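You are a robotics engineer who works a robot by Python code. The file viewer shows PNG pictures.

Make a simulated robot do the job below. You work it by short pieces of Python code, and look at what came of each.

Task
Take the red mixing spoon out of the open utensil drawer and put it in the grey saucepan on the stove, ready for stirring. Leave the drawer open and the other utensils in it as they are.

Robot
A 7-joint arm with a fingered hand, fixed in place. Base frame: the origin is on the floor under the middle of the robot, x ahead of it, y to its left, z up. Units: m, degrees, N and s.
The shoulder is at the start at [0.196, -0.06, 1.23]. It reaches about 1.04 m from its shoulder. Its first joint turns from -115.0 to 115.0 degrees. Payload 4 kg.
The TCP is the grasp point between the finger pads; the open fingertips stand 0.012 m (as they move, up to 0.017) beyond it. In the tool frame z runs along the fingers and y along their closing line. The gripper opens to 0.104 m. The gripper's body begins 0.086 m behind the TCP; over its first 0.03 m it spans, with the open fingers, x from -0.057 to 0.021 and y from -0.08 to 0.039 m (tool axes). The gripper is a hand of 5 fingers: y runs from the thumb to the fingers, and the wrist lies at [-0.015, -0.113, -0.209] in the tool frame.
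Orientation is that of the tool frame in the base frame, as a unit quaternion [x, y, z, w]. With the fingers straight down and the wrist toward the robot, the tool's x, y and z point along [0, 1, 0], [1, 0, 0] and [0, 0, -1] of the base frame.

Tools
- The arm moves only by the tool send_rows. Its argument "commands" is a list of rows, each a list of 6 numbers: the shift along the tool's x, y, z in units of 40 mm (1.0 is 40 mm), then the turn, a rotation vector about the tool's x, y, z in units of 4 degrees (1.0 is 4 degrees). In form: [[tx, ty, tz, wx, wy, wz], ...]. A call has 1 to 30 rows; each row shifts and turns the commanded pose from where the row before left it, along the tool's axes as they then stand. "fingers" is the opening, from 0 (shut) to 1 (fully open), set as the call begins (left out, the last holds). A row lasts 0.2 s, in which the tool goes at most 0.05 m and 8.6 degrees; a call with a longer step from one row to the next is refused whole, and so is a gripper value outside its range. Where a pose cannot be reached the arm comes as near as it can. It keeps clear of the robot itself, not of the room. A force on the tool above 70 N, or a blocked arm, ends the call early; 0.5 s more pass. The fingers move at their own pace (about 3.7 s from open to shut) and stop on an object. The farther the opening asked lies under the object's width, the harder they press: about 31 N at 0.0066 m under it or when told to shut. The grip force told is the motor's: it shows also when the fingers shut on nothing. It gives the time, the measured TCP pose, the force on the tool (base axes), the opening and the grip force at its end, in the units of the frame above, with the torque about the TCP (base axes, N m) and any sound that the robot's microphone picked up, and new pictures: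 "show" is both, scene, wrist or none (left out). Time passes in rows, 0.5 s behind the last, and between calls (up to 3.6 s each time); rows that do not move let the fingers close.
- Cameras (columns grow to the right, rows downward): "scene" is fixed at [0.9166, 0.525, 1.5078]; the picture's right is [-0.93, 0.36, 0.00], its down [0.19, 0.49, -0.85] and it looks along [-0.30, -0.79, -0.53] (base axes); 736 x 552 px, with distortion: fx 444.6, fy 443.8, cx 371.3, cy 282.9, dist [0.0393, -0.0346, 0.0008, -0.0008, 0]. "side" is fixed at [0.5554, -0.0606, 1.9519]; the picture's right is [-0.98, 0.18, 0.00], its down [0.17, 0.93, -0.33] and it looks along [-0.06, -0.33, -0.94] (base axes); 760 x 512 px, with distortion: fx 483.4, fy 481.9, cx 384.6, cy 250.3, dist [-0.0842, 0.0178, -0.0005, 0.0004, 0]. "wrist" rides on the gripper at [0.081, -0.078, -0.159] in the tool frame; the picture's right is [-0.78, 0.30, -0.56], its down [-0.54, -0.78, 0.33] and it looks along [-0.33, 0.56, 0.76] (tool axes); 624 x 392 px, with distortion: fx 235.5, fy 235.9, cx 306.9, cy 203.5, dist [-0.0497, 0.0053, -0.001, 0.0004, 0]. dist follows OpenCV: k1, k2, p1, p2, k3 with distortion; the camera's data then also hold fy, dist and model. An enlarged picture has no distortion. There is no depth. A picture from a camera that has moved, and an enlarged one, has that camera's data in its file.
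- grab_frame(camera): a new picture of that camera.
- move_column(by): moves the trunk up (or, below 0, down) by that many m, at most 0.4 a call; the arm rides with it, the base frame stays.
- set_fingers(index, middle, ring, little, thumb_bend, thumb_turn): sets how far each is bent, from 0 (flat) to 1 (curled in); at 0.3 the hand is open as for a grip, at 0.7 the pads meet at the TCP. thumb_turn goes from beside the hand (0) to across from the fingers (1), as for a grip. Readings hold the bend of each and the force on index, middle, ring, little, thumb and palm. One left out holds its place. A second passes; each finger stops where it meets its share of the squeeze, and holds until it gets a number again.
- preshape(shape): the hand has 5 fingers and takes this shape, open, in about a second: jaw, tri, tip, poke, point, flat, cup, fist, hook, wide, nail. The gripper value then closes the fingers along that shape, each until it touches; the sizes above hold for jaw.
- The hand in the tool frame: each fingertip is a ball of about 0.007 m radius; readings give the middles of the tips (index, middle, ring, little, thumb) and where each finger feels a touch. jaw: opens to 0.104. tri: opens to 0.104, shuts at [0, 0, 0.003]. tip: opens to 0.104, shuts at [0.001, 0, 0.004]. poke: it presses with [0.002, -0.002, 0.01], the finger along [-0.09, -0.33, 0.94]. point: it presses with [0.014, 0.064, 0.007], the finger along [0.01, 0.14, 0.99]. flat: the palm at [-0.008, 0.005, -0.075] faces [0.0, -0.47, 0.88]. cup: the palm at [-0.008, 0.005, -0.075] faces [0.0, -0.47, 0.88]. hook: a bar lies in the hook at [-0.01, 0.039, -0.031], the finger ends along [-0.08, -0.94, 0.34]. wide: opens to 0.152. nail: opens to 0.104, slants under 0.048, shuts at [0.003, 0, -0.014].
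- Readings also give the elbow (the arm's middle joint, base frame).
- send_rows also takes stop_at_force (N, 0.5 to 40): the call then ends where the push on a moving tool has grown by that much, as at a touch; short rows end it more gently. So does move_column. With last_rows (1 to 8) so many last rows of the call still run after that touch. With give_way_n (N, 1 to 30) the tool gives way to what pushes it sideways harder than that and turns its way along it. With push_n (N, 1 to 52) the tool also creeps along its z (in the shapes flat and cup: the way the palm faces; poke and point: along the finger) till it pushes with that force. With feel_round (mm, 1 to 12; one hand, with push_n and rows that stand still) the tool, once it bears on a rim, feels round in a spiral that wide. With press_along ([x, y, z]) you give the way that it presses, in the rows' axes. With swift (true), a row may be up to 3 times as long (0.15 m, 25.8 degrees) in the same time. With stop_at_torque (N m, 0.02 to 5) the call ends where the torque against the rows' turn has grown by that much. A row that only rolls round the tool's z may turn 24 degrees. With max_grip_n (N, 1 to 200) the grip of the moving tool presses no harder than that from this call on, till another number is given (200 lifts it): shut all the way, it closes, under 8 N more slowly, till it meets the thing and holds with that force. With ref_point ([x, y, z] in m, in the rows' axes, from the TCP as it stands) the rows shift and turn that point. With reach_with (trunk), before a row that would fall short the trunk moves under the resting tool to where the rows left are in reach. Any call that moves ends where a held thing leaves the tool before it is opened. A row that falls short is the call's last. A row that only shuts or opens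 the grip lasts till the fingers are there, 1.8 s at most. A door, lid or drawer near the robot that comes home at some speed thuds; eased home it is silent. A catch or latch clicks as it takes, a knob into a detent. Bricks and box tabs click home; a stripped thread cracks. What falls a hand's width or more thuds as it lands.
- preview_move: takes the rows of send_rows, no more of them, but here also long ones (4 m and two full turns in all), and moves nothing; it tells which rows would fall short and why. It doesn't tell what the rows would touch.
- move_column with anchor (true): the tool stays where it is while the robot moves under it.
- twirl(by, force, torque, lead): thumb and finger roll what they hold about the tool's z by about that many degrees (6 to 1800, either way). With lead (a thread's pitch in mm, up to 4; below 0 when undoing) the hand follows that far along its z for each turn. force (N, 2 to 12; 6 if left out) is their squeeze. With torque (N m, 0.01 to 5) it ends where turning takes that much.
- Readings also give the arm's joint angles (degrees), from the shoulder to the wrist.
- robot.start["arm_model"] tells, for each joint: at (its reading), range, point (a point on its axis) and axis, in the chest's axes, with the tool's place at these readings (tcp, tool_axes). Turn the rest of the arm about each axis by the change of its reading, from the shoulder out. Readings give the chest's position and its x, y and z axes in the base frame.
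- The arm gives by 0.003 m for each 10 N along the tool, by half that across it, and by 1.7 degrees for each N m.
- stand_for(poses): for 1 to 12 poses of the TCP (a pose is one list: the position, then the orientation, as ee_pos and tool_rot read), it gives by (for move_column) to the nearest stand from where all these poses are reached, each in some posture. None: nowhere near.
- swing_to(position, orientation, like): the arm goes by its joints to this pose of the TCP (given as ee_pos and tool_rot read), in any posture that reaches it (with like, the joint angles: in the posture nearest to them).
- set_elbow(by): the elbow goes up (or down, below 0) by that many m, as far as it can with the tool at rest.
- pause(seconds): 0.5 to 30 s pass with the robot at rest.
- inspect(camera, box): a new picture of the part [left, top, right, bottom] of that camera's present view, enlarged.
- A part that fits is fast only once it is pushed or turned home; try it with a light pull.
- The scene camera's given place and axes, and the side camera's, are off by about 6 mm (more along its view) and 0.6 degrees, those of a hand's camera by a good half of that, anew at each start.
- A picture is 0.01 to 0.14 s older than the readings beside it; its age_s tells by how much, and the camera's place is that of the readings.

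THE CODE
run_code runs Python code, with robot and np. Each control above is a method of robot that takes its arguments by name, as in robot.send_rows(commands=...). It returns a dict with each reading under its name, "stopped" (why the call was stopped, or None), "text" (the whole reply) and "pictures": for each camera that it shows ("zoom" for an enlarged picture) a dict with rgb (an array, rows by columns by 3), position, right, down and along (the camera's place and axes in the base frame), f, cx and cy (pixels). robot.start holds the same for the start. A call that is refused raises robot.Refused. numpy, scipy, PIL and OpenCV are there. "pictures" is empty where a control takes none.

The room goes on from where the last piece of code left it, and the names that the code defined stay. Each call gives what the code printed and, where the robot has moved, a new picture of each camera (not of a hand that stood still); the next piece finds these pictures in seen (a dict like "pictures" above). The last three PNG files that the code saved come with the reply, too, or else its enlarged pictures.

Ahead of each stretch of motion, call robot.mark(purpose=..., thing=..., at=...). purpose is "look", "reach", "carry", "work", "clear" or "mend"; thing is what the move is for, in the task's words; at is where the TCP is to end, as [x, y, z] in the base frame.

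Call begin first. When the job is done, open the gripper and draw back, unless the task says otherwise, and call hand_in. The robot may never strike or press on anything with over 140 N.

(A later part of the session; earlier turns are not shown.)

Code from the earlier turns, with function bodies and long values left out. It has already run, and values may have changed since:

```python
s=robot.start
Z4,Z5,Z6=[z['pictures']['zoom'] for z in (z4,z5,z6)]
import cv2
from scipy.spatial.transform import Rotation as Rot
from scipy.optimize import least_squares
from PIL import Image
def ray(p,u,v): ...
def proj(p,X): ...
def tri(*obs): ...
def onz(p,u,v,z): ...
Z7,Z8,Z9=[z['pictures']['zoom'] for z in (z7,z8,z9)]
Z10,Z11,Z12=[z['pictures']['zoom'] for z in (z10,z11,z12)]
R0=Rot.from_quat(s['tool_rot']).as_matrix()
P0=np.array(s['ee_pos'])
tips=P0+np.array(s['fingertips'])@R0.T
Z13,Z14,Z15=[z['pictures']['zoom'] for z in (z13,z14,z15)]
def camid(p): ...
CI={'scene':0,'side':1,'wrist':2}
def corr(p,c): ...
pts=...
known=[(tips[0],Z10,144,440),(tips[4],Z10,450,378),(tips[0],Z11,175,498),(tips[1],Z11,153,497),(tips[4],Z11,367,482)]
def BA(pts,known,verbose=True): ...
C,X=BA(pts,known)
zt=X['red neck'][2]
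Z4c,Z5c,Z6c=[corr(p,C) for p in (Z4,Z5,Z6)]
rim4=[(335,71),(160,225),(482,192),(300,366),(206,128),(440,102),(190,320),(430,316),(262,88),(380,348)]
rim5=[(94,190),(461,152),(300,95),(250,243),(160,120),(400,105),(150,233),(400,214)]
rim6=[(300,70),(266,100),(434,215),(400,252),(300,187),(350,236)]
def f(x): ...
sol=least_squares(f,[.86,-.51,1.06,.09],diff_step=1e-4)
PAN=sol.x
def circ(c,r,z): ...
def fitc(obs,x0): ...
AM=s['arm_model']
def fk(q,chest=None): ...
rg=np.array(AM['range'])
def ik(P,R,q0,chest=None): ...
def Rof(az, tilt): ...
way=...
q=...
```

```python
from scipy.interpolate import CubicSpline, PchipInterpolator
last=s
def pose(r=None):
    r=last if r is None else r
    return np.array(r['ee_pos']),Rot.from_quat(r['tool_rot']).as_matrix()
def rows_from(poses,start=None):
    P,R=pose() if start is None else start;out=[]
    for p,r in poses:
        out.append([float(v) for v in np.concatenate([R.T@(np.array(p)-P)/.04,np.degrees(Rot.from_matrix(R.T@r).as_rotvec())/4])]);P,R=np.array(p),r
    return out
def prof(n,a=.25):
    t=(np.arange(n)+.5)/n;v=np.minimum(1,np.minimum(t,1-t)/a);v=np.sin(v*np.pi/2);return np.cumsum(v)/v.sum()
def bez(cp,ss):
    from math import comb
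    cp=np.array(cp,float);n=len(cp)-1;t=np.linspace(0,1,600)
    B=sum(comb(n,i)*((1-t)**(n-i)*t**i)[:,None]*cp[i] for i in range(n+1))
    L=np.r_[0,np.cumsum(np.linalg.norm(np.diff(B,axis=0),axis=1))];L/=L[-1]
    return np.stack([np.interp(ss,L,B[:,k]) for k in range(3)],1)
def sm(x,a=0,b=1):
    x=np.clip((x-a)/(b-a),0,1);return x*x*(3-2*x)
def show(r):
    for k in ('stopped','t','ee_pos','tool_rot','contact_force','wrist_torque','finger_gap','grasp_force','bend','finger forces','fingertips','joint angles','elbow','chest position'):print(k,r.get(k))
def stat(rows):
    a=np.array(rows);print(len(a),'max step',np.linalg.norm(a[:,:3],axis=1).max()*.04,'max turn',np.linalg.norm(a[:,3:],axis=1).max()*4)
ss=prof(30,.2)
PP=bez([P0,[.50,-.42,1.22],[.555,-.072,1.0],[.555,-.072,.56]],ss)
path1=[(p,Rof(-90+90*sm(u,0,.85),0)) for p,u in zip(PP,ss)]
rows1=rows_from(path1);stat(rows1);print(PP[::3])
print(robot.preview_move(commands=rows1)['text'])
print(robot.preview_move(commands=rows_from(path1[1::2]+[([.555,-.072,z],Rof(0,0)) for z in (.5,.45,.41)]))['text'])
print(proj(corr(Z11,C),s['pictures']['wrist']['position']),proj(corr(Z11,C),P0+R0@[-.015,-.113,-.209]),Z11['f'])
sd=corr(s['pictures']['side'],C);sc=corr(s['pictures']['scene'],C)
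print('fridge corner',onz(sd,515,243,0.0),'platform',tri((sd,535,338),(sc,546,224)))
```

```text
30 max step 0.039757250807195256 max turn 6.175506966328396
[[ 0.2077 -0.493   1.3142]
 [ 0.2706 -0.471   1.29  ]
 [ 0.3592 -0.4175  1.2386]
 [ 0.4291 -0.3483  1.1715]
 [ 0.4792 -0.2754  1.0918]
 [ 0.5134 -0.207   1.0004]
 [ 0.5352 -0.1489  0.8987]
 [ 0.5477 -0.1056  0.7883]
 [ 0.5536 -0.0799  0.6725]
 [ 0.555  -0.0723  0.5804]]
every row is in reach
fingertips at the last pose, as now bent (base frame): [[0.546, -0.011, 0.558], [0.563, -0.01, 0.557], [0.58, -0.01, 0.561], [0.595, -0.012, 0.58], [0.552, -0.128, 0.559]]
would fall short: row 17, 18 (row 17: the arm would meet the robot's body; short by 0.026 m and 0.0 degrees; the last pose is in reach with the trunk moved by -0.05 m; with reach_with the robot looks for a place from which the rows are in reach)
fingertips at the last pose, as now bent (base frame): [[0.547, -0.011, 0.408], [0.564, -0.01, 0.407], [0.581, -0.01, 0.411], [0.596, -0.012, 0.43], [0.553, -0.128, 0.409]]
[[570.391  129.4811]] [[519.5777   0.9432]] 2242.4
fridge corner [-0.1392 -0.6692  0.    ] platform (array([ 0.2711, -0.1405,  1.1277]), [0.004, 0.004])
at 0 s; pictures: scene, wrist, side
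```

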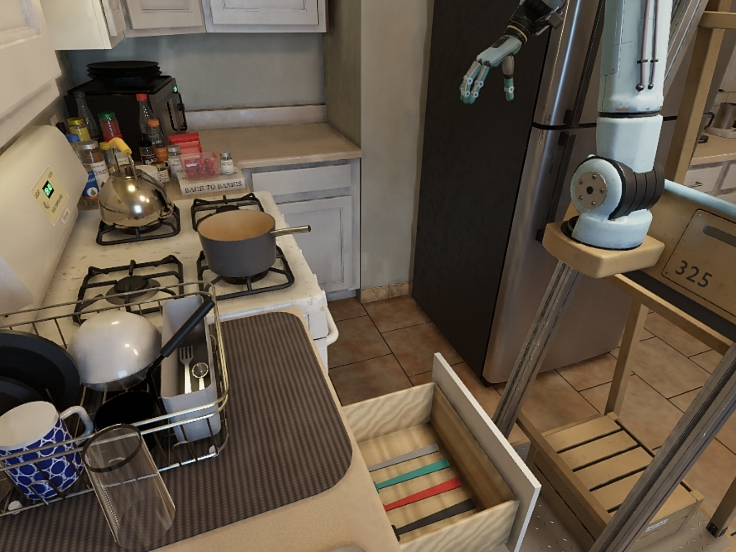

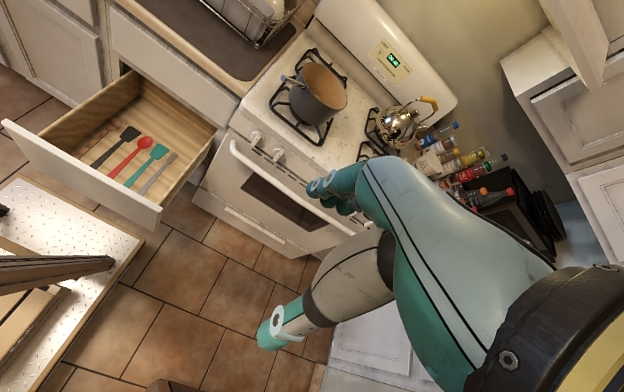

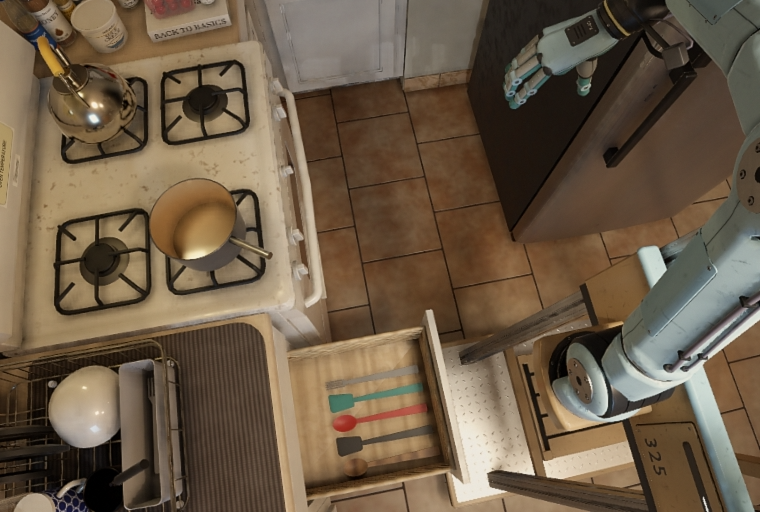

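```python
def pq(P,R):return [float(v) for v in list(P)+list(Rot.from_matrix(R).as_quat())]
for az in (-80,-90,-100,-110,-120):
    d=np.array([np.cos(np.radians(az)),np.sin(np.radians(az)),0])
    pl=np.array([PAN[0],PAN[1],1.04])-.05*d
    print(az,robot.stand_for(poses=[pq([.555,-.072,.395],Rof(0,0)),pq([.555,-.072,.8],Rof(0,0)),pq(pl+[0,0,.15]-.05*d,Rof(az,33)),pq(pl,Rof(az,31))])['text'])
for dz in (-.08,-.12,-.16,-.2):
    ch=np.array(s['chest position'])+[0,0,dz];q=np.array(s['joint angles'])
    way=[(P0+[0,0,dz],-90,0),([.45,-.3,1.05],-45,0),([.555,-.072,.8],0,0),([.555,-.072,.41],0,0),([.555,-.072,.75],0,0),([.56,-.2,1.1],-50,15),([.7,-.35,1.21],-90,30),([.87,-.43,1.19],-105,33),([.87,-.46,1.04],-105,33)]
    print(dz)
    for a,b in zip(way[:-1],way[1:]):
        for t in np.linspace(0,1,7)[1:]:
            P=np.array(a[0])*(1-t)+np.array(b[0])*t;R=Rof(a[1]*(1-t)+b[1]*t,a[2]*(1-t)+b[2]*t)
            q,e=ik(P,R,q,ch)
        print(' ',P,q.round(0),round(e,3),fk(q,ch)[2][3])
```

```text
-80 by: None
-90 by: -0.1
-100 by: -0.1
-110 by: -0.1
-120 by: -0.1
-0.08
  [ 0.45 -0.3   1.05] [  63.   14.    3.  133.   45.   54. -139.] 0.0 [ 0.2599 -0.1842  1.5521]
  [ 0.555 -0.072  0.8  ] [  37.   54.   21.  129.   52.   22. -164.] 0.0 [ 0.4943 -0.2689  1.3702]
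  [ 0.555 -0.072  0.41 ] [  36.  108.   17.   81.   42.   19. -171.] 0.0 [ 0.5199 -0.2795  0.9821]
  [ 0.555 -0.072  0.75 ] [  41.   63.   24.  126.   47.   16. -164.] 0.0 [ 0.5047 -0.304   1.3123]
  [ 0.56 -0.2   1.1 ] [  48.   14.    9.  125.   45.   57. -104.] 0.0 [ 0.2929 -0.1582  1.5526]
  [ 0.7  -0.35  1.21] [ 48.  24.   2.  93.  51.  64. -60.] 0.0 [ 0.3387 -0.2162  1.5193]
  [ 0.87 -0.43  1.19] [ 40.  46.  -1.  59.  51.  60. -36.] 0.0 [ 0.4479 -0.2755  1.4169]
  [ 0.87 -0.46  1.04] [ 44.  56.   2.  62.  55.  52. -49.] 0.0 [ 0.4677 -0.3188  1.351 ]
-0.12
  [ 0.45 -0.3   1.05] [  63.    9.    3.  131.   42.   59. -134.] 0.0 [ 0.2452 -0.1549  1.522 ]
  [ 0.555 -0.072  0.8  ] [  37.   48.   21.  131.   49.   26. -159.] 0.0 [ 0.4738 -0.2523  1.3688]
  [ 0.555 -0.072  0.41 ] [  37.  103.   18.   89.   43.   16. -172.] 0.0 [ 0.5242 -0.2968  0.9777]
  [ 0.555 -0.072  0.75 ] [  40.   56.   23.  128.   47.   20. -161.] 0.0 [ 0.4924 -0.2861  1.3154]
  [ 0.56 -0.2   1.1 ] [  47.   10.    8.  122.   44.   62. -100.] 0.0 [ 0.2756 -0.1381  1.5207]
  [ 0.7  -0.35  1.21] [ 47.  23.   2.  89.  49.  68. -55.] 0.0 [ 0.3319 -0.2072  1.4855]
  [ 0.87 -0.43  1.19] [ 40.  45.  -2.  55.  49.  63. -31.] 0.0 [ 0.4453 -0.2726  1.3817]
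  [ 0.87 -0.46  1.04] [ 43.  54.   1.  61.  53.  54. -45.] 0.0 [ 0.4621 -0.3117  1.3269]
-0.16
  [ 0.45 -0.3   1.05] [  63.    5.    3.  128.   40.   64. -129.] 0.0 [ 0.2321 -0.1291  1.4884]
  [ 0.555 -0.072  0.8  ] [  37.   41.   21.  132.   46.   30. -153.] 0.0 [ 0.4494 -0.2338  1.3644]
  [ 0.555 -0.072  0.41 ] [  39.   98.   19.   95.   43.   14. -171.] 0.0 [ 0.5256 -0.3115  0.973 ]
  [ 0.555 -0.072  0.75 ] [  39.   50.   23.  130.   46.   23. -157.] 0.0 [ 0.4749 -0.2668  1.3161]
  [ 0.56 -0.2   1.1 ] [ 47.   7.   9. 119.  42.  67. -95.] 0.0 [ 0.26   -0.1218  1.4862]
  [ 0.7  -0.35  1.21] [ 48.  21.   2.  85.  48.  71. -51.] 0.0 [ 0.3259 -0.2017  1.4497]
  [ 0.87 -0.43  1.19] [ 40.  45.  -2.  49.  47.  67. -26.] 0.0 [ 0.4442 -0.273   1.3423]
  [ 0.87 -0.46  1.04] [ 44.  52.   2.  58.  51.  57. -41.] 0.0 [ 0.4561 -0.3064  1.2997]
-0.2
  [ 0.45 -0.3   1.05] [  64.    2.    3.  125.   38.   70. -125.] 0.0 [ 0.221  -0.1073  1.4522]
  [ 0.555 -0.072  0.8  ] [  37.   35.   22.  133.   43.   34. -148.] 0.0 [ 0.4219 -0.2142  1.356 ]
  [ 0.555 -0.072  0.41 ] [  41.   93.   21.  101.   41.   12. -169.] 0.0 [ 0.5244 -0.3239  0.9682]
  [ 0.555 -0.072  0.75 ] [  39.   43.   24.  132.   44.   27. -152.] 0.0 [ 0.4519 -0.2486  1.3129]
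  [ 0.56 -0.2   1.1 ] [ 49.   4.  10. 116.  41.  72. -91.] 0.0 [ 0.2468 -0.1088  1.4497]
  [ 0.7  -0.35  1.21] [ 49.  21.   4.  80.  46.  75. -46.] 0.0 [ 0.3208 -0.2     1.412 ]
  [ 0.87 -0.43  1.19] [ 41.  46.  -0.  41.  44.  72. -21.] 0.0 [ 0.4461 -0.2779  1.2967]
  [ 0.87 -0.46  1.04] [ 44.  50.   3.  55.  48.  59. -36.] 0.0 [ 0.45   -0.3037  1.2693]
at 0 s; pictures: scene, wrist, side
```

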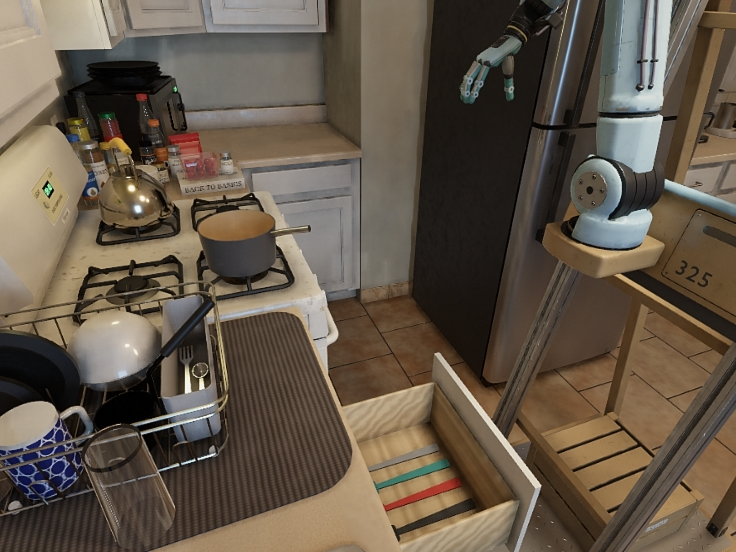

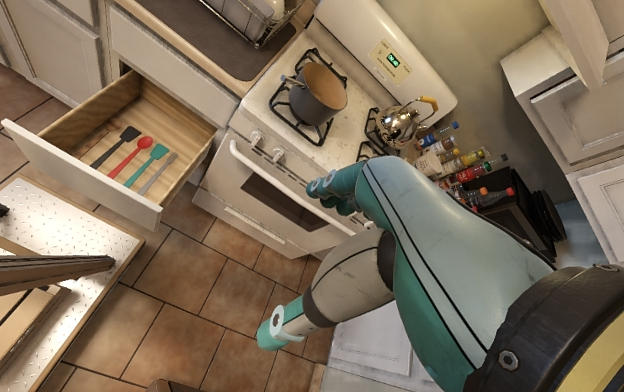

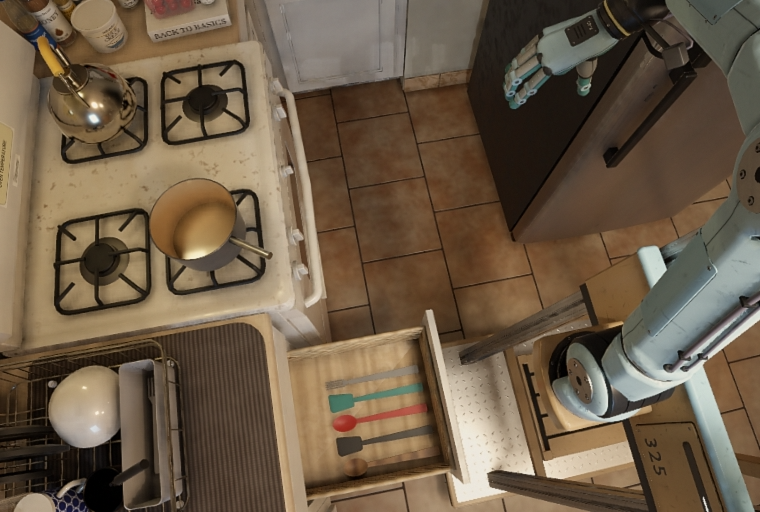

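```python
robot.mark(purpose='reach',thing='red mixing spoon',at=[.558,-.072,.54])
last=robot.move_column(by=-.14);show(last)
last=robot.preshape(shape='nail');show(last)
Pn,Rn=pose()
ss=prof(27,.22)
PP=bez([Pn,[.50,-.42,1.12],[.558,-.072,.98],[.558,-.072,.54]],ss)
path1=[(p,Rof(-90+90*sm(u,0,.85),0)) for p,u in zip(PP,ss)]
rows1=rows_from(path1);stat(rows1)
pv=robot.preview_move(commands=rows_from(path1+[([.558,-.072,z],Rof(0,0)) for z in (.5,.45,.40)]))['text'];print(pv)
if pv.startswith('every row'):
    last=robot.send_rows(commands=rows1,fingers=.31);show(last)
```

```text
stopped None
t 2.2
ee_pos [0.2032, -0.4925, 1.1773]
tool_rot [0.707, 0.707, -0.001, 0.0]
contact_force [-0.3, -0.5, 1.1]
wrist_torque [-0.04, 0.02, -0.01]
finger_gap 0.1038
grasp_force 0.0
bend [0.3, 0.3, 0.3, 0.3, 0.3, 0.97]
finger forces [0.0, 0.0, 0.0, 0.0, 0.0, 0.1]
fingertips [[0.0061, 0.0577, 0.0028], [-0.0107, 0.0595, 0.004], [-0.0288, 0.0586, -0.0012], [-0.0425, 0.0573, -0.0191], [0.0001, -0.0586, 0.0024]]
joint angles [81.2, 10.1, -28.9, 105.0, 39.6, 83.2, -121.2]
elbow [0.2185, -0.1702, 1.5006]
chest position [0.2212, -0.0016, 1.0901]
stopped None
t 3.1
ee_pos [0.2022, -0.4928, 1.1765]
tool_rot [0.708, 0.706, 0.0, -0.001]
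contact_force [-0.7, 0.6, 0.6]
wrist_torque [0.02, 0.02, -0.03]
finger_gap 0.0977
grasp_force 0.0
bend [0.31, 0.9, 0.92, 0.92, 0.3, 0.97]
finger forces [0.1, 0.0, 0.0, 0.0, 0.0, 0.1]
fingertips [[0.0001, 0.0583, 0.0025], [-0.0093, -0.003, -0.0423], [-0.0246, -0.0078, -0.05], [-0.0367, -0.0094, -0.056], [0.0001, -0.0586, 0.0024]]
joint angles [81.1, 10.2, -28.9, 105.0, 39.6, 83.1, -121.2]
elbow [0.2185, -0.1702, 1.5006]
chest position [0.2212, -0.0016, 1.0901]
27 max step 0.04170278898529525 max turn 6.982055649814912
every row is in reach
fingertips at the last pose, as now bent (base frame): [[0.558, -0.014, 0.398], [0.567, -0.075, 0.443], [0.583, -0.08, 0.451], [0.595, -0.081, 0.457], [0.558, -0.131, 0.398]]
stopped None
t 10.0
ee_pos [0.5574, -0.0731, 0.5403]
tool_rot [0.0, 1.0, -0.002, 0.0]
contact_force [-1.4, -0.6, -0.6]
wrist_torque [-0.03, -0.01, 0.0]
finger_gap 0.0315
grasp_force 0.1
bend [0.7, 0.93, 0.95, 0.96, 0.5, 1.0]
finger forces [0.0, 0.0, 0.0, 0.0, 0.0, 0.0]
fingertips [[0.0026, 0.0226, -0.0141], [-0.0084, -0.0045, -0.0471], [-0.0248, -0.0069, -0.0551], [-0.0364, -0.0081, -0.0618], [0.0023, -0.0241, -0.0154]]
joint angles [47.3, 86.4, 25.7, 114.2, 19.3, 5.3, -149.3]
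elbow [0.5229, -0.3611, 1.0822]
chest position [0.2219, -0.0024, 1.0919]
at 10 s; pictures: scene, wrist, side
```

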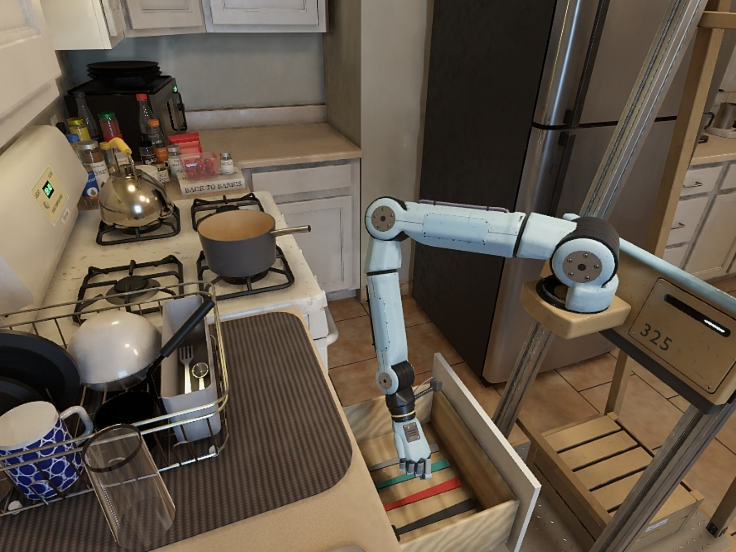

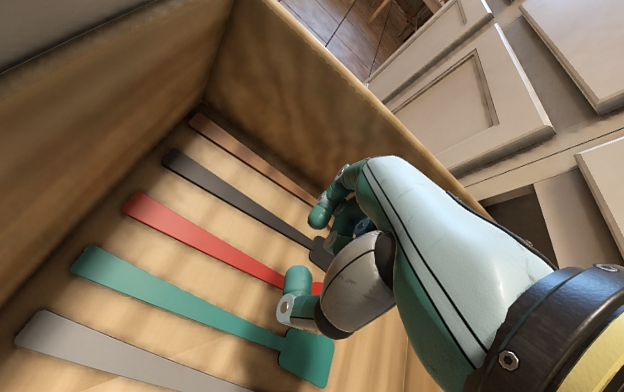

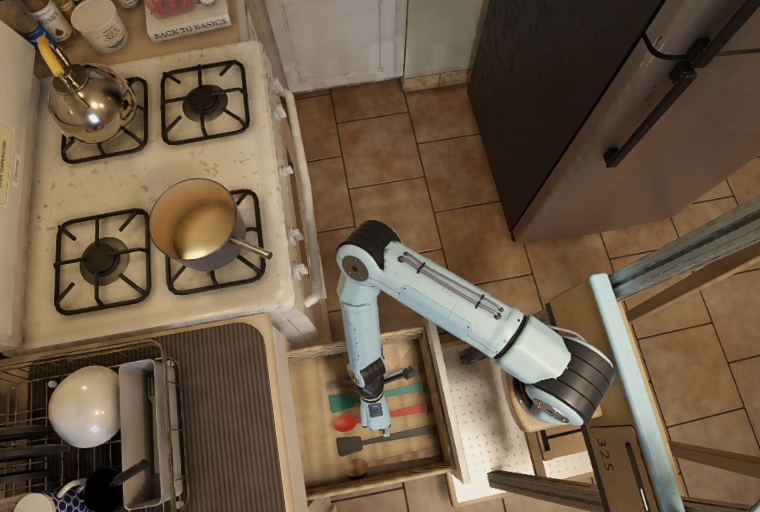

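```python
L1=last
W1=seen['wrist']
z16=robot.inspect(camera='side',box=[310,355,445,465])
z17=robot.inspect(camera='scene',box=[360,420,490,530])
z18=robot.inspect(camera='wrist',box=[50,130,380,380])
Z16,Z17,Z18=[z['pictures']['zoom'] for z in (z16,z17,z18)]
P1,R1=pose();tips1=P1+np.array(last['fingertips'])@R1.T;print(tips1)
for p in (Z16,Z17,Z18):print(proj(corr(p,C),tips1[[0,4]]))
print(proj(corr(Z18,C),[X[k] for k in('red neck','red end','green end','black end','green neck a')]))
```

```text
[[ 0.5548 -0.0504  0.5543]
 [ 0.5658 -0.0774  0.5874]
 [ 0.5822 -0.0798  0.5954]
 [ 0.5938 -0.081   0.6021]
 [ 0.5551 -0.0971  0.5558]]
[[410.5926 315.4384]
 [395.9314 235.8851]]
[[349.8603 265.4816]
 [307.5125 185.0447]]
[[474.6593 134.3148]
 [449.7278 215.9984]]
[[448.2842 242.0761]
 [193.7652 109.7811]
 [112.2301 196.0482]
 [248.8977  42.8274]
 [424.0777 331.3372]]
at 10 s; pictures: 031_zoom.png, 032_zoom.png, 033_zoom.png
```

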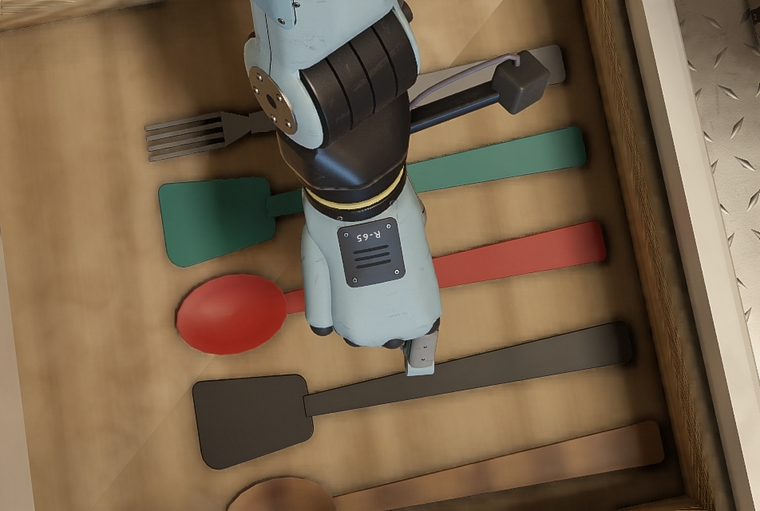

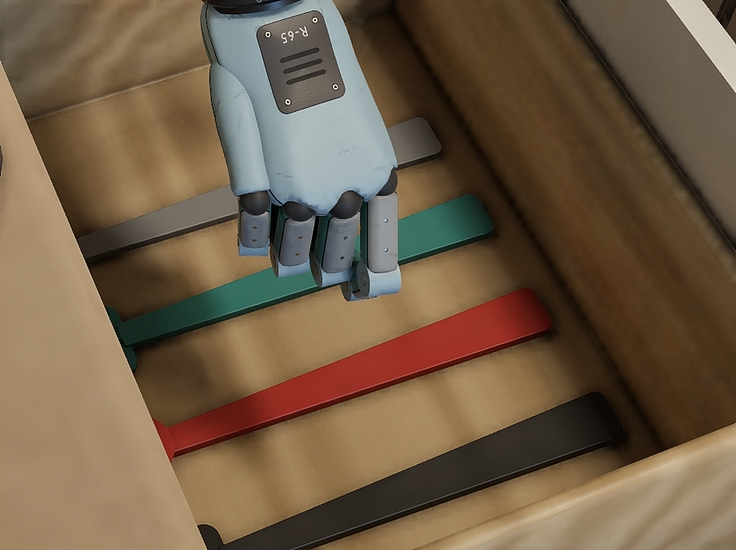

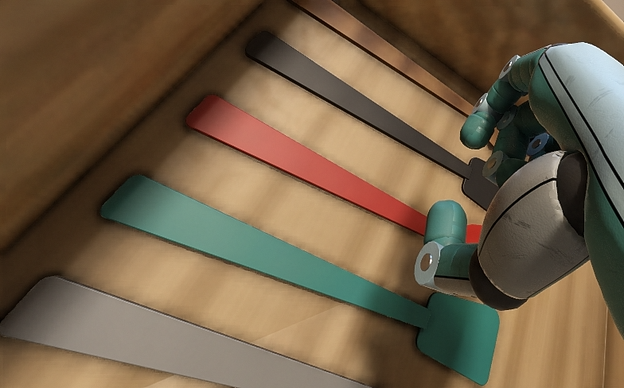

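```python
pts['red end'].append((Z18,194,107));pts['green end'].append((Z18,115,191));pts['black end'].append((Z18,251,40));pts['green neck a'].append((Z18,421,326))
known+= [(tips1[0],Z18,477,132),(tips1[4],Z18,447,219)]
C,X=BA(pts,known)
zt=(X['red neck'][2]+X['red end'][2])/2
for p in (Z18,Z14,Z13):
    im=p['rgb'].astype(int);m=(im[...,0]>1.75*im[...,1])&(im[...,0]>90)&(im[...,1]<1.45*im[...,2]+8)
    vs,us=np.nonzero(m);pc=corr(p,C)
    Q=np.array([onz(pc,u,v,zt) for u,v in zip(us,vs)]);Q=Q[abs(Q[:,1]+.072)<.03]
    for x in (.46,.52,.555,.59):
        k=Q[abs(Q[:,0]-x)<.004,1];print(x,np.percentile(k,[1,99]),np.percentile(k,[1,99]).mean().round(4))
```

```text
cost 11.419154729599384 118
[[ 0.0002 -0.0012 -0.0105]
 [ 0.0013 -0.0004  0.0011]
 [ 0.0004  0.0001  0.0075]] [[-0.2622  0.2915 -0.7703]
 [-0.019   0.1704  0.0037]
 [-0.0985  0.1591 -0.1506]]
red neck [ 0.6332 -0.0706  0.4203] [0.0015 0.0015 0.0029]
red end [ 0.4164 -0.0703  0.4207] [0.0013 0.0013 0.0031]
green neck a [ 0.6358 -0.139   0.4215] [0.0015 0.0014 0.0026]
green neck b [ 0.6354 -0.127   0.4201] [0.0015 0.0015 0.0029]
green end [ 0.4164 -0.1327  0.4201] [0.0013 0.0012 0.0035]
black neck a [ 0.6318 -0.012   0.4192] [0.0015 0.0016 0.0029]
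black end [ 0.4127 -0.0049  0.4202] [0.0013 0.0014 0.0028]
red bowl [ 0.6703 -0.0703  0.4186] [0.0018 0.0017 0.004 ]
fork tip a [ 0.7103 -0.2017  0.4155] [0.002  0.0017 0.0043]
fork tip b [ 0.7105 -0.1772  0.4142] [0.002  0.0017 0.0042]
f1 [ 0.3701 -0.3174  0.6568] [0.0014 0.0016 0.003 ]
f2 [ 0.3871 -0.3183  0.6583] [0.0014 0.0016 0.003 ]
f3 [0.371  0.1298 0.6585] [0.0014 0.0015 0.0029]
f4 [0.3864 0.1297 0.6577] [0.0014 0.0015 0.0029]
ph tip [ 0.713  -0.3961  1.0722] [0.0014 0.0016 0.0018]
0.46 [-0.0812 -0.0577] -0.0694
0.52 [-0.0792 -0.0593] -0.0692
0.555 [-0.0782 -0.0601] -0.0692
0.59 [-0.0768 -0.061 ] -0.0689
0.46 [-0.0829 -0.0591] -0.071
0.52 [-0.081  -0.0608] -0.0709
0.555 [-0.0799 -0.0617] -0.0708
0.59 [-0.0787 -0.0627] -0.0707
0.46 [-0.0819 -0.0584] -0.0701
0.52 [-0.0801 -0.06  ] -0.07
0.555 [-0.079  -0.0612] -0.0701
0.59 [-0.078  -0.0622] -0.0701
at 10 s; pictures: none, as the robot has not moved
```

```python
G=np.array([.559,-.069,.416])
robot.mark(purpose='reach',thing='red mixing spoon',at=[.559,-.069,.407])
Pn,Rn=pose()
ss=prof(8,.45)
rows=rows_from([(Pn+(G-Pn)*u,Rof(0,0)) for u in ss]);stat(rows)
last=robot.send_rows(commands=rows);show(last)
z19=robot.inspect(camera='wrist',box=[220,170,400,340]);Z19=z19['pictures']['zoom']
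z20=robot.inspect(camera='scene',box=[360,440,490,540]);Z20=z20['pictures']['zoom']
P1,R1=pose();tips2=P1+np.array(last['fingertips'])@R1.T;print(tips2)
```

```text
8 max step 0.022915453931926934 max turn 0.22918281247557193
stopped None
t 12.1
ee_pos [0.5579, -0.0692, 0.4168]
tool_rot [0.0, 1.0, 0.003, 0.0]
contact_force [-0.1, -0.2, -0.1]
wrist_torque [0.0, -0.03, 0.0]
finger_gap 0.0315
grasp_force 0.1
bend [0.7, 0.93, 0.95, 0.96, 0.5, 1.0]
finger forces [0.0, 0.0, 0.0, 0.1, 0.0, 0.0]
fingertips [[0.0026, 0.0226, -0.0141], [-0.0084, -0.0045, -0.0471], [-0.0248, -0.0069, -0.0551], [-0.0364, -0.0081, -0.0618], [0.0023, -0.0241, -0.0154]]
joint angles [46.0, 102.4, 23.7, 96.0, 13.7, 8.8, -149.6]
elbow [0.5149, -0.3399, 0.9649]
chest position [0.2219, -0.0024, 1.0919]
[[ 0.5553 -0.0467  0.431 ]
 [ 0.5663 -0.074   0.4639]
 [ 0.5827 -0.0764  0.4719]
 [ 0.5943 -0.0777  0.4786]
 [ 0.5556 -0.0934  0.4321]]
at 12 s; pictures: scene, wrist, side, 035_zoom.png, 036_zoom.png
```

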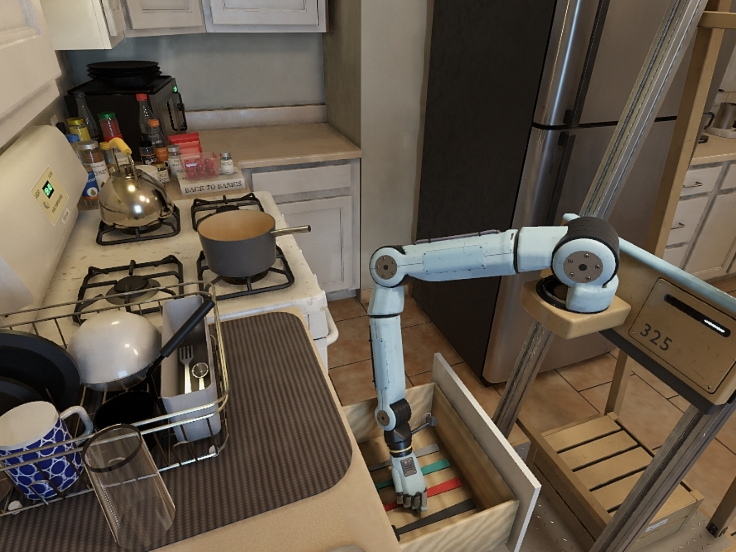

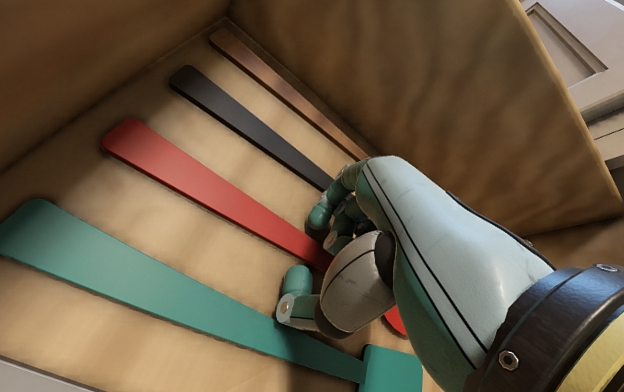

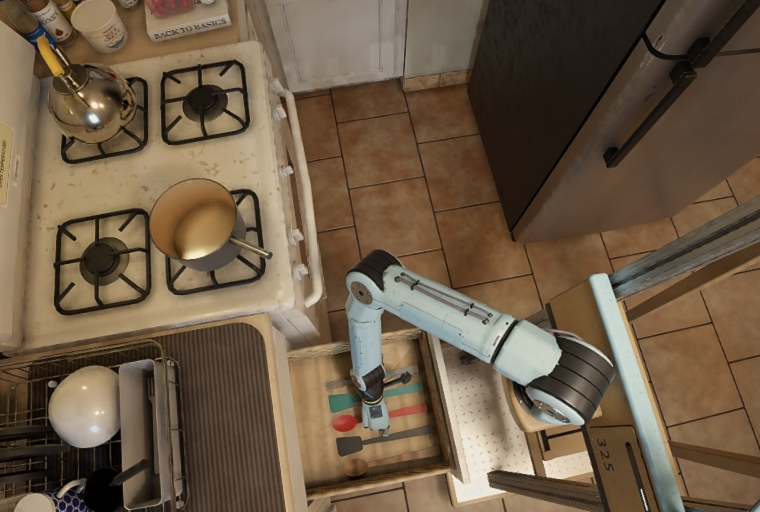

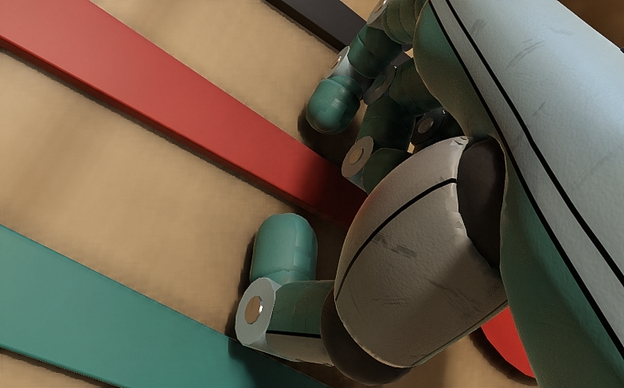

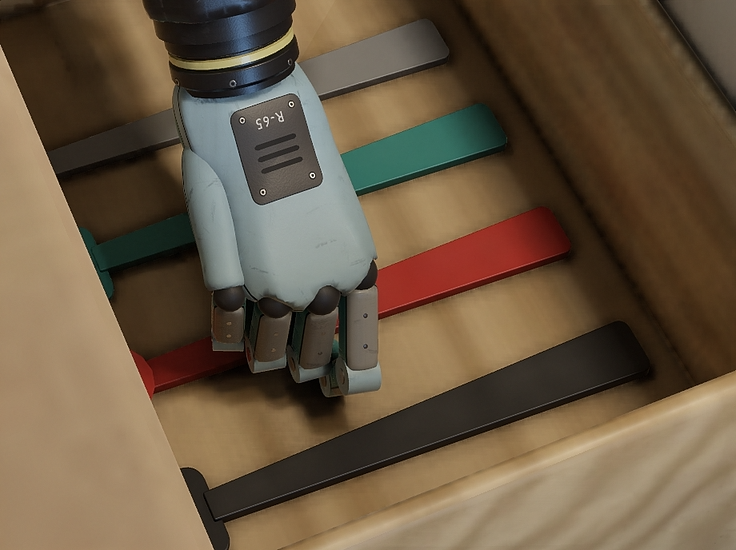

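```python
Z=[0.]*6
last=robot.send_rows(commands=[Z]*7,push_n=3);print(last['text'])
if last['contact_force'][2]>1.5 and last['ee_pos'][2]<.412:
    last=robot.send_rows(commands=[Z]*8,push_n=3,fingers=0,max_grip_n=8);print(last['text'])
z19=robot.inspect(camera='wrist',box=[220,170,400,340]);Z19=z19['pictures']['zoom']
```

```text
t: 13.7
ee_pos: [0.5591, -0.0684, 0.4111]
tool_rot: [0.001, 1.0, 0.003, 0.0]
contact_force: [1.4, -0.2, 4.6]
mean force: [0.26, -0.04, 0.86]
wrist_torque: [0.03, 0.04, 0.02]
finger_gap: 0.0316
grasp_force: 0.2
shape: nail
bend: [0.7, 0.93, 0.95, 0.96, 0.5, 1.0]
finger forces: [3.0, 0.1, 0.0, 0.1, 1.0, 0.0]
fingertips: [[0.0026, 0.0226, -0.0141], [-0.0084, -0.0045, -0.0471], [-0.0248, -0.0069, -0.0551], [-0.0364, -0.0081, -0.0618], [0.0023, -0.0241, -0.0154]]
touch: [[0.0064, 0.0186, -0.0063], -, -, -, [0.0012, -0.024, -0.0069]]
joint angles: [45.9, 103.0, 23.7, 95.3, 13.5, 9.0, -149.5]
elbow: [0.5167, -0.3405, 0.959]
joints allow a turn about the tool's z of: [30.0, -190.0]
trunk travel left (down, up): [-0.625, 0.285]
chest position: [0.2218, -0.0024, 1.092]
chest axes: [[1.0, 0.0, -0.0009], [0.0, 1.0, 0.0007], [0.0009, -0.0007, 1.0]]
t: 16.7
ee_pos: [0.5588, -0.0685, 0.4113]
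tool_rot: [0.001, 1.0, 0.003, 0.0]
contact_force: [1.1, -0.2, 3.3]
mean force: [0.11, -0.4, 2.97]
wrist_torque: [0.0, 0.0, 0.01]
finger_gap: 0.0137
grasp_force: 8.2
shape: nail
bend: [0.73, 1.0, 1.0, 1.0, 0.5, 1.0]
finger forces: [8.4, 0.0, 0.1, 0.0, 7.9, 0.1]
fingertips: [[0.0023, 0.0139, -0.0139], [-0.0096, -0.0031, -0.0594], [-0.0249, -0.0047, -0.0649], [-0.0374, -0.0054, -0.0714], [0.0035, -0.0152, -0.0146]]
touch: [[0.0009, 0.0088, -0.0097], -, -, -, [0.0003, -0.0103, -0.0105]]
joint angles: [46.0, 102.9, 23.7, 95.3, 13.4, 9.0, -149.5]
elbow: [0.5167, -0.3405, 0.959]
joints allow a turn about the tool's z of: [30.0, -190.0]
trunk travel left (down, up): [-0.625, 0.285]
chest position: [0.2218, -0.0024, 1.0919]
chest axes: [[1.0, 0.0, -0.0009], [0.0, 1.0, 0.0007], [0.0009, -0.0007, 1.0]]
at 17 s; pictures: scene, wrist, side, 040_zoom.png
```

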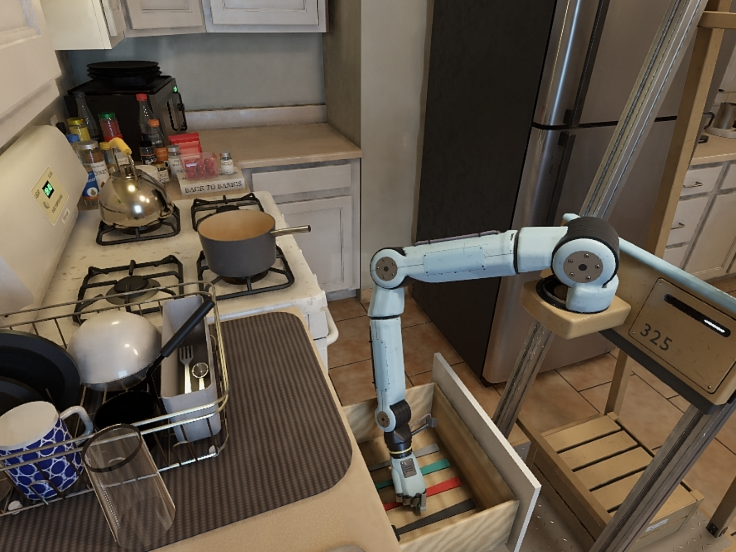

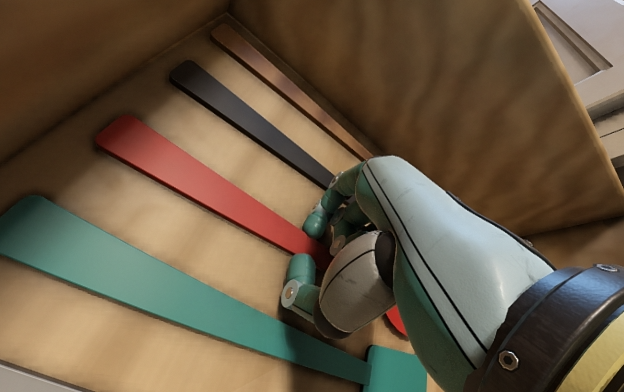

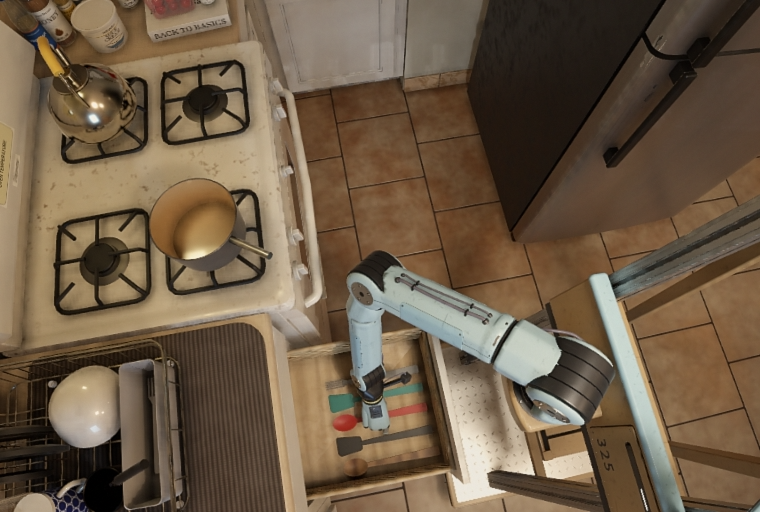

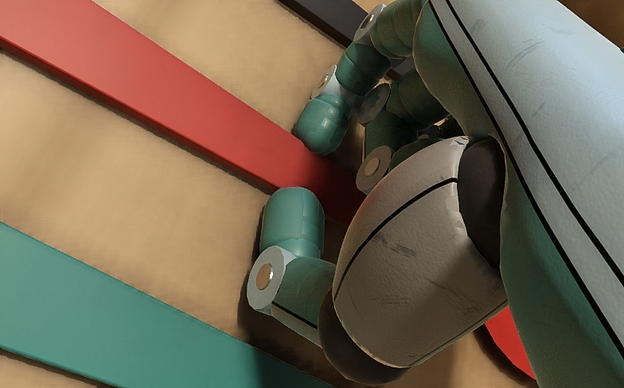

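```python
LG=last;WG=seen['wrist']
robot.mark(purpose='carry',thing='red mixing spoon',at=[.559,-.069,.455])
Pn,Rn=pose()
last=robot.send_rows(commands=rows_from([(Pn+[0,0,dz],Rof(0,0)) for dz in (.004,.012,.020,.028,.036,.044)]));print(last['text'])
z19=robot.inspect(camera='wrist',box=[220,170,400,340]);Z19=z19['pictures']['zoom']
z20=robot.inspect(camera='scene',box=[350,430,490,540]);Z20=z20['pictures']['zoom']
z21=robot.inspect(camera='side',box=[310,355,445,465]);Z21=z21['pictures']['zoom']
```

```text
t: 18.4
ee_pos: [0.5599, -0.0684, 0.455]
tool_rot: [0.001, 1.0, -0.003, -0.001]
contact_force: [0.5, 0.1, -0.1]
wrist_torque: [0.02, -0.01, -0.03]
finger_gap: 0.0133
grasp_force: 8.4
shape: nail
bend: [0.73, 1.0, 1.0, 1.0, 0.5, 1.0]
finger forces: [7.1, 0.1, 0.1, 0.0, 7.1, 0.0]
fingertips: [[0.0024, 0.0122, -0.0146], [-0.0096, -0.0031, -0.0594], [-0.0255, -0.0039, -0.0648], [-0.0374, -0.0054, -0.0714], [0.0035, -0.0152, -0.0146]]
touch: [[0.0014, 0.0083, -0.01], -, -, -, [0.0008, -0.0103, -0.0096]]
joint angles: [46.3, 97.5, 24.3, 102.4, 13.4, 6.7, -147.4]
elbow: [0.5204, -0.3511, 1.0004]
joints allow a turn about the tool's z of: [40.0, -200.0]
trunk travel left (down, up): [-0.626, 0.284]
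chest position: [0.2219, -0.0024, 1.0919]
chest axes: [[1.0, 0.0, -0.001], [0.0, 1.0, 0.0008], [0.001, -0.0008, 1.0]]
at 18 s; pictures: scene, wrist, side, 043_zoom.png, 044_zoom.png, 045_zoom.png
```

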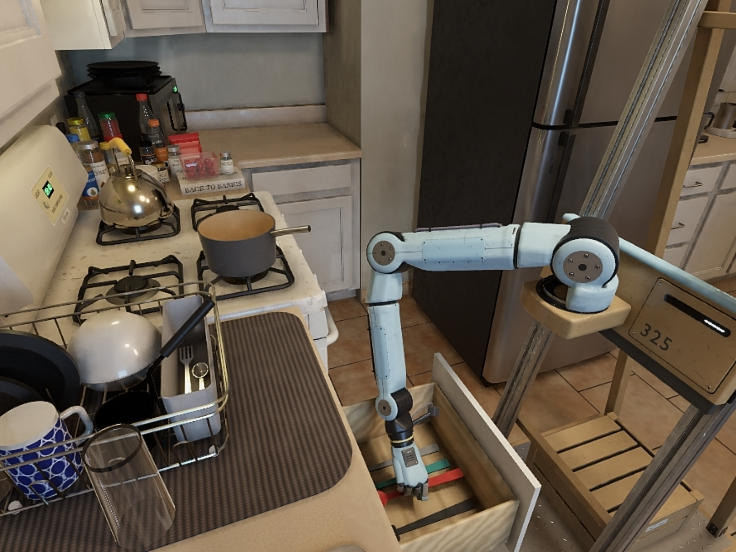

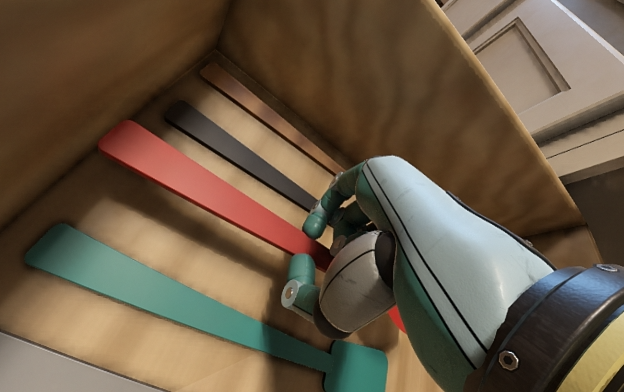

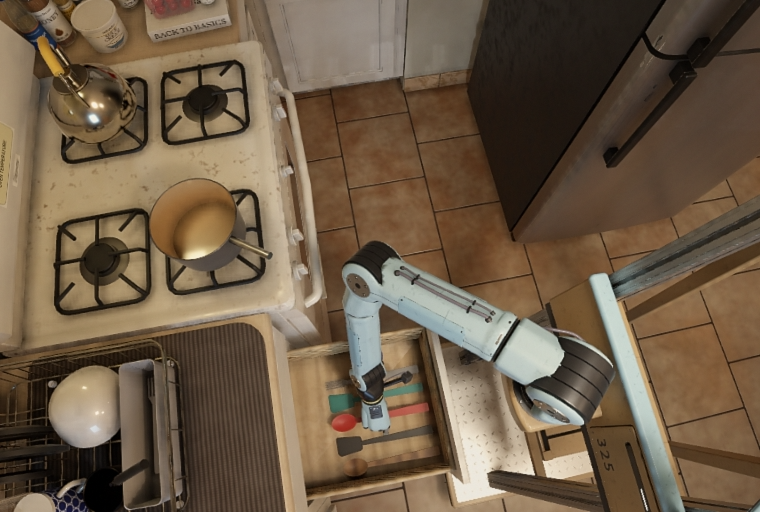

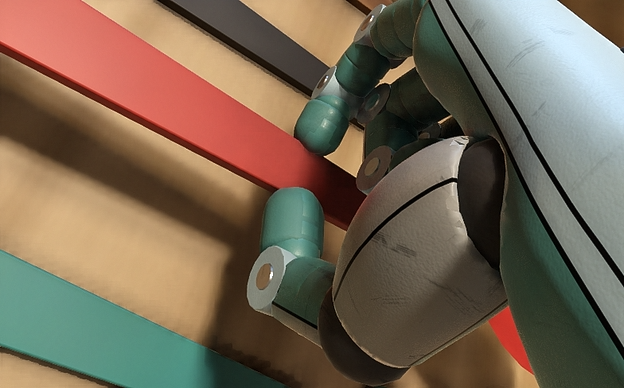

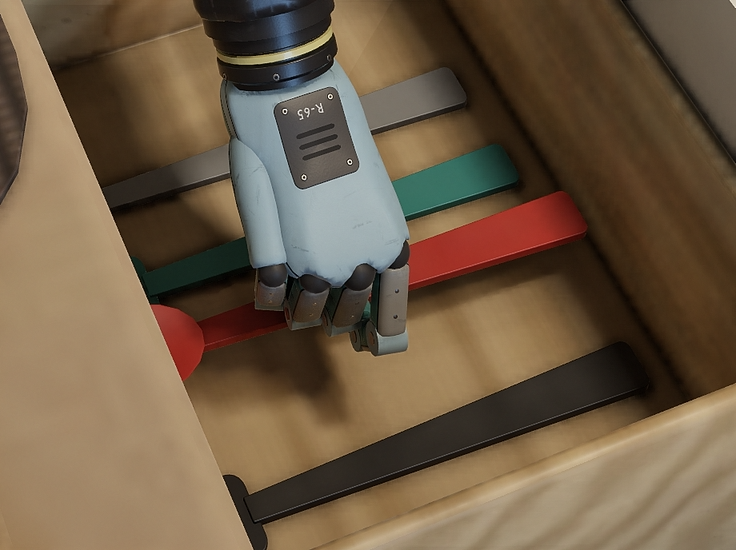

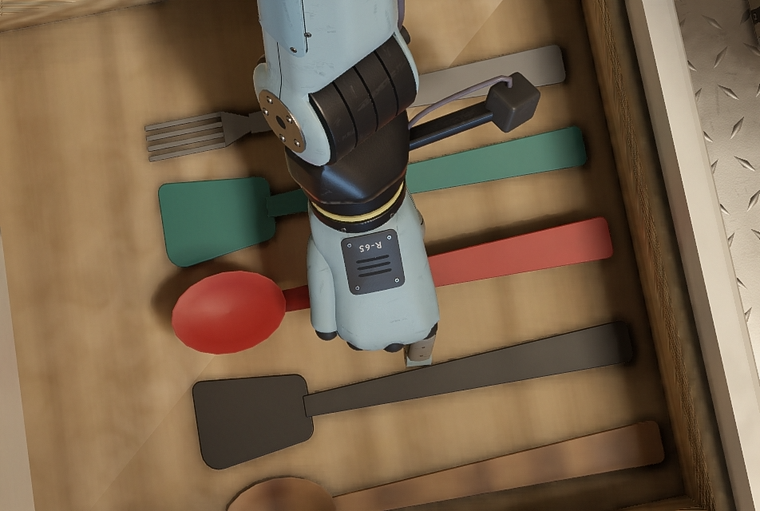

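```python
WL=seen['wrist'];LL=last
sd=corr(s['pictures']['side'],C);sc=corr(s['pictures']['scene'],C)
print('rack corner',tri((sd,160,343),(sc,211,286)),'black handle',tri((sd,147,463),(sc,210,303)))
Z4c,Z5c,Z6c=[corr(p,C) for p in (Z4,Z5,Z6)]
sol=least_squares(f,PAN,diff_step=1e-4);PAN=sol.x;print(PAN,np.abs(sol.fun).max())
print('inner floor',fitc([(Z4c,[(250,295),(400,156),(300,196),(470,178),(268,352)])],[.96,.08]))
print('outer bottom',fitc([(Z4c,[(370,405),(517,262),(450,381)]),(Z5c,[(300,417),(152,375),(430,377),(210,408)]),(Z6c,[(212,200),(322,316),(255,284)])],[.955,.083]))
AZ=-105.;d=np.array([np.cos(np.radians(AZ)),np.sin(np.radians(AZ)),0]);PC=np.array([PAN[0],PAN[1],0])
TIP=np.array([-.149,-.001,-.010]);END=np.array([.142,-.002,-.010])
Rh=Rof(AZ,36);H=PC+.035*d+[0,0,1.085]-Rh@TIP;print('hover',H)
Pn,Rn=pose()
ss=prof(30,.2)
PP=bez([Pn,[.565,-.068,.85],[.55,-.07,1.16],[.70,-.28,1.26],H],ss)
path2=[(p,Rof(AZ*sm(u,.2,1),36*sm(u,.45,1))) for p,u in zip(PP,ss)]
for p,r in path2[::2]+path2[-1:]:print(p,p+r@TIP,p+r@END)
rows2=rows_from(path2);stat(rows2)
print(robot.preview_move(commands=rows2)['text'])
Rf=Rof(AZ,31);F=PC+.076*d+[0,0,.955]-Rf@TIP;print(F)
print(robot.preview_move(commands=rows_from(path2[1::2]+[((H+F)/2,Rh),(F,Rf)]))['text'])
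```

```text
rack corner (array([ 0.9458, -0.2712,  1.0392]), [0.0022, 0.0022]) black handle (array([ 0.9416, -0.0598,  1.1333]), [0.0023, 0.0023])
[ 0.8644 -0.5136  1.0547  0.091 ] 2.252202664038407
inner floor (array([0.9539, 0.0819]), array([ 0.1821, -1.9725,  1.2418, -1.2374,  1.5691]))
outer bottom (array([0.9531, 0.0827]), array([-0.2758, -0.593 , -1.0706, -0.8853,  1.1585, -1.4789,  2.4682,  2.3154, -1.9901,  0.2169]))
hover [ 0.889  -0.4256  1.1645]
[ 0.56   -0.0684  0.4604] [ 0.709  -0.0694  0.4704] [ 0.418  -0.0704  0.4704]
[ 0.5604 -0.0684  0.5017] [ 0.7094 -0.0694  0.5117] [ 0.4184 -0.0704  0.5117]
[ 0.5611 -0.0687  0.5732] [ 0.7101 -0.0697  0.5832] [ 0.4191 -0.0707  0.5832]
[ 0.5621 -0.0703  0.6562] [ 0.7111 -0.0713  0.6662] [ 0.4201 -0.0723  0.6662]
[ 0.5643 -0.074   0.7393] [ 0.7132 -0.0803  0.7493] [ 0.4223 -0.0709  0.7493]
[ 0.5686 -0.0811  0.8222] [ 0.7156 -0.1054  0.8322] [ 0.428  -0.0609  0.8322]
[ 0.5764 -0.0933  0.9042] [ 0.7162 -0.1446  0.9142] [ 0.4421 -0.0471  0.9142]
[ 0.5897 -0.1126  0.9841] [ 0.7139 -0.1951  0.9919] [ 0.4699 -0.0365  0.9961]
[ 0.6112 -0.1417  1.0589] [ 0.7101 -0.2536  1.0561] [ 0.5159 -0.0383  1.0811]
[ 0.6439 -0.1829  1.1232] [ 0.7092 -0.3158  1.1037] [ 0.5807 -0.061   1.161 ]
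[ 0.6887 -0.2353  1.1693] [ 0.718  -0.3765  1.1306] [ 0.6591 -0.1075  1.2247]
[ 0.743  -0.2937  1.1924] [ 0.7412 -0.4317  1.1355] [ 0.7416 -0.1707  1.2641]
[ 0.8021 -0.3515  1.1934] [ 0.7793 -0.4809  1.1225] [ 0.8191 -0.238   1.2776]
[ 0.8546 -0.3979  1.1796] [ 0.8226 -0.5211  1.1016] [ 0.8795 -0.2907  1.27  ]
[ 0.885  -0.4225  1.1665] [ 0.8514 -0.5444  1.087 ] [ 0.9113 -0.3167  1.258 ]
[ 0.889  -0.4256  1.1645] [ 0.8554 -0.5474  1.085 ] [ 0.9153 -0.3198  1.256 ]
30 max step 0.04164732216936384 max turn 8.336289671204257
every row is in reach
fingertips at the last pose, as now bent (base frame): [[0.9, -0.434, 1.178], [0.875, -0.465, 1.207], [0.87, -0.481, 1.202], [0.865, -0.493, 1.2], [0.873, -0.427, 1.178]]
[ 0.8801 -0.459   1.0232]
every row is in reach
fingertips at the last pose, as now bent (base frame): [[0.892, -0.466, 1.037], [0.868, -0.494, 1.069], [0.862, -0.51, 1.066], [0.857, -0.523, 1.065], [0.864, -0.459, 1.038]]
at 18 s; pictures: scene, wrist, side
```

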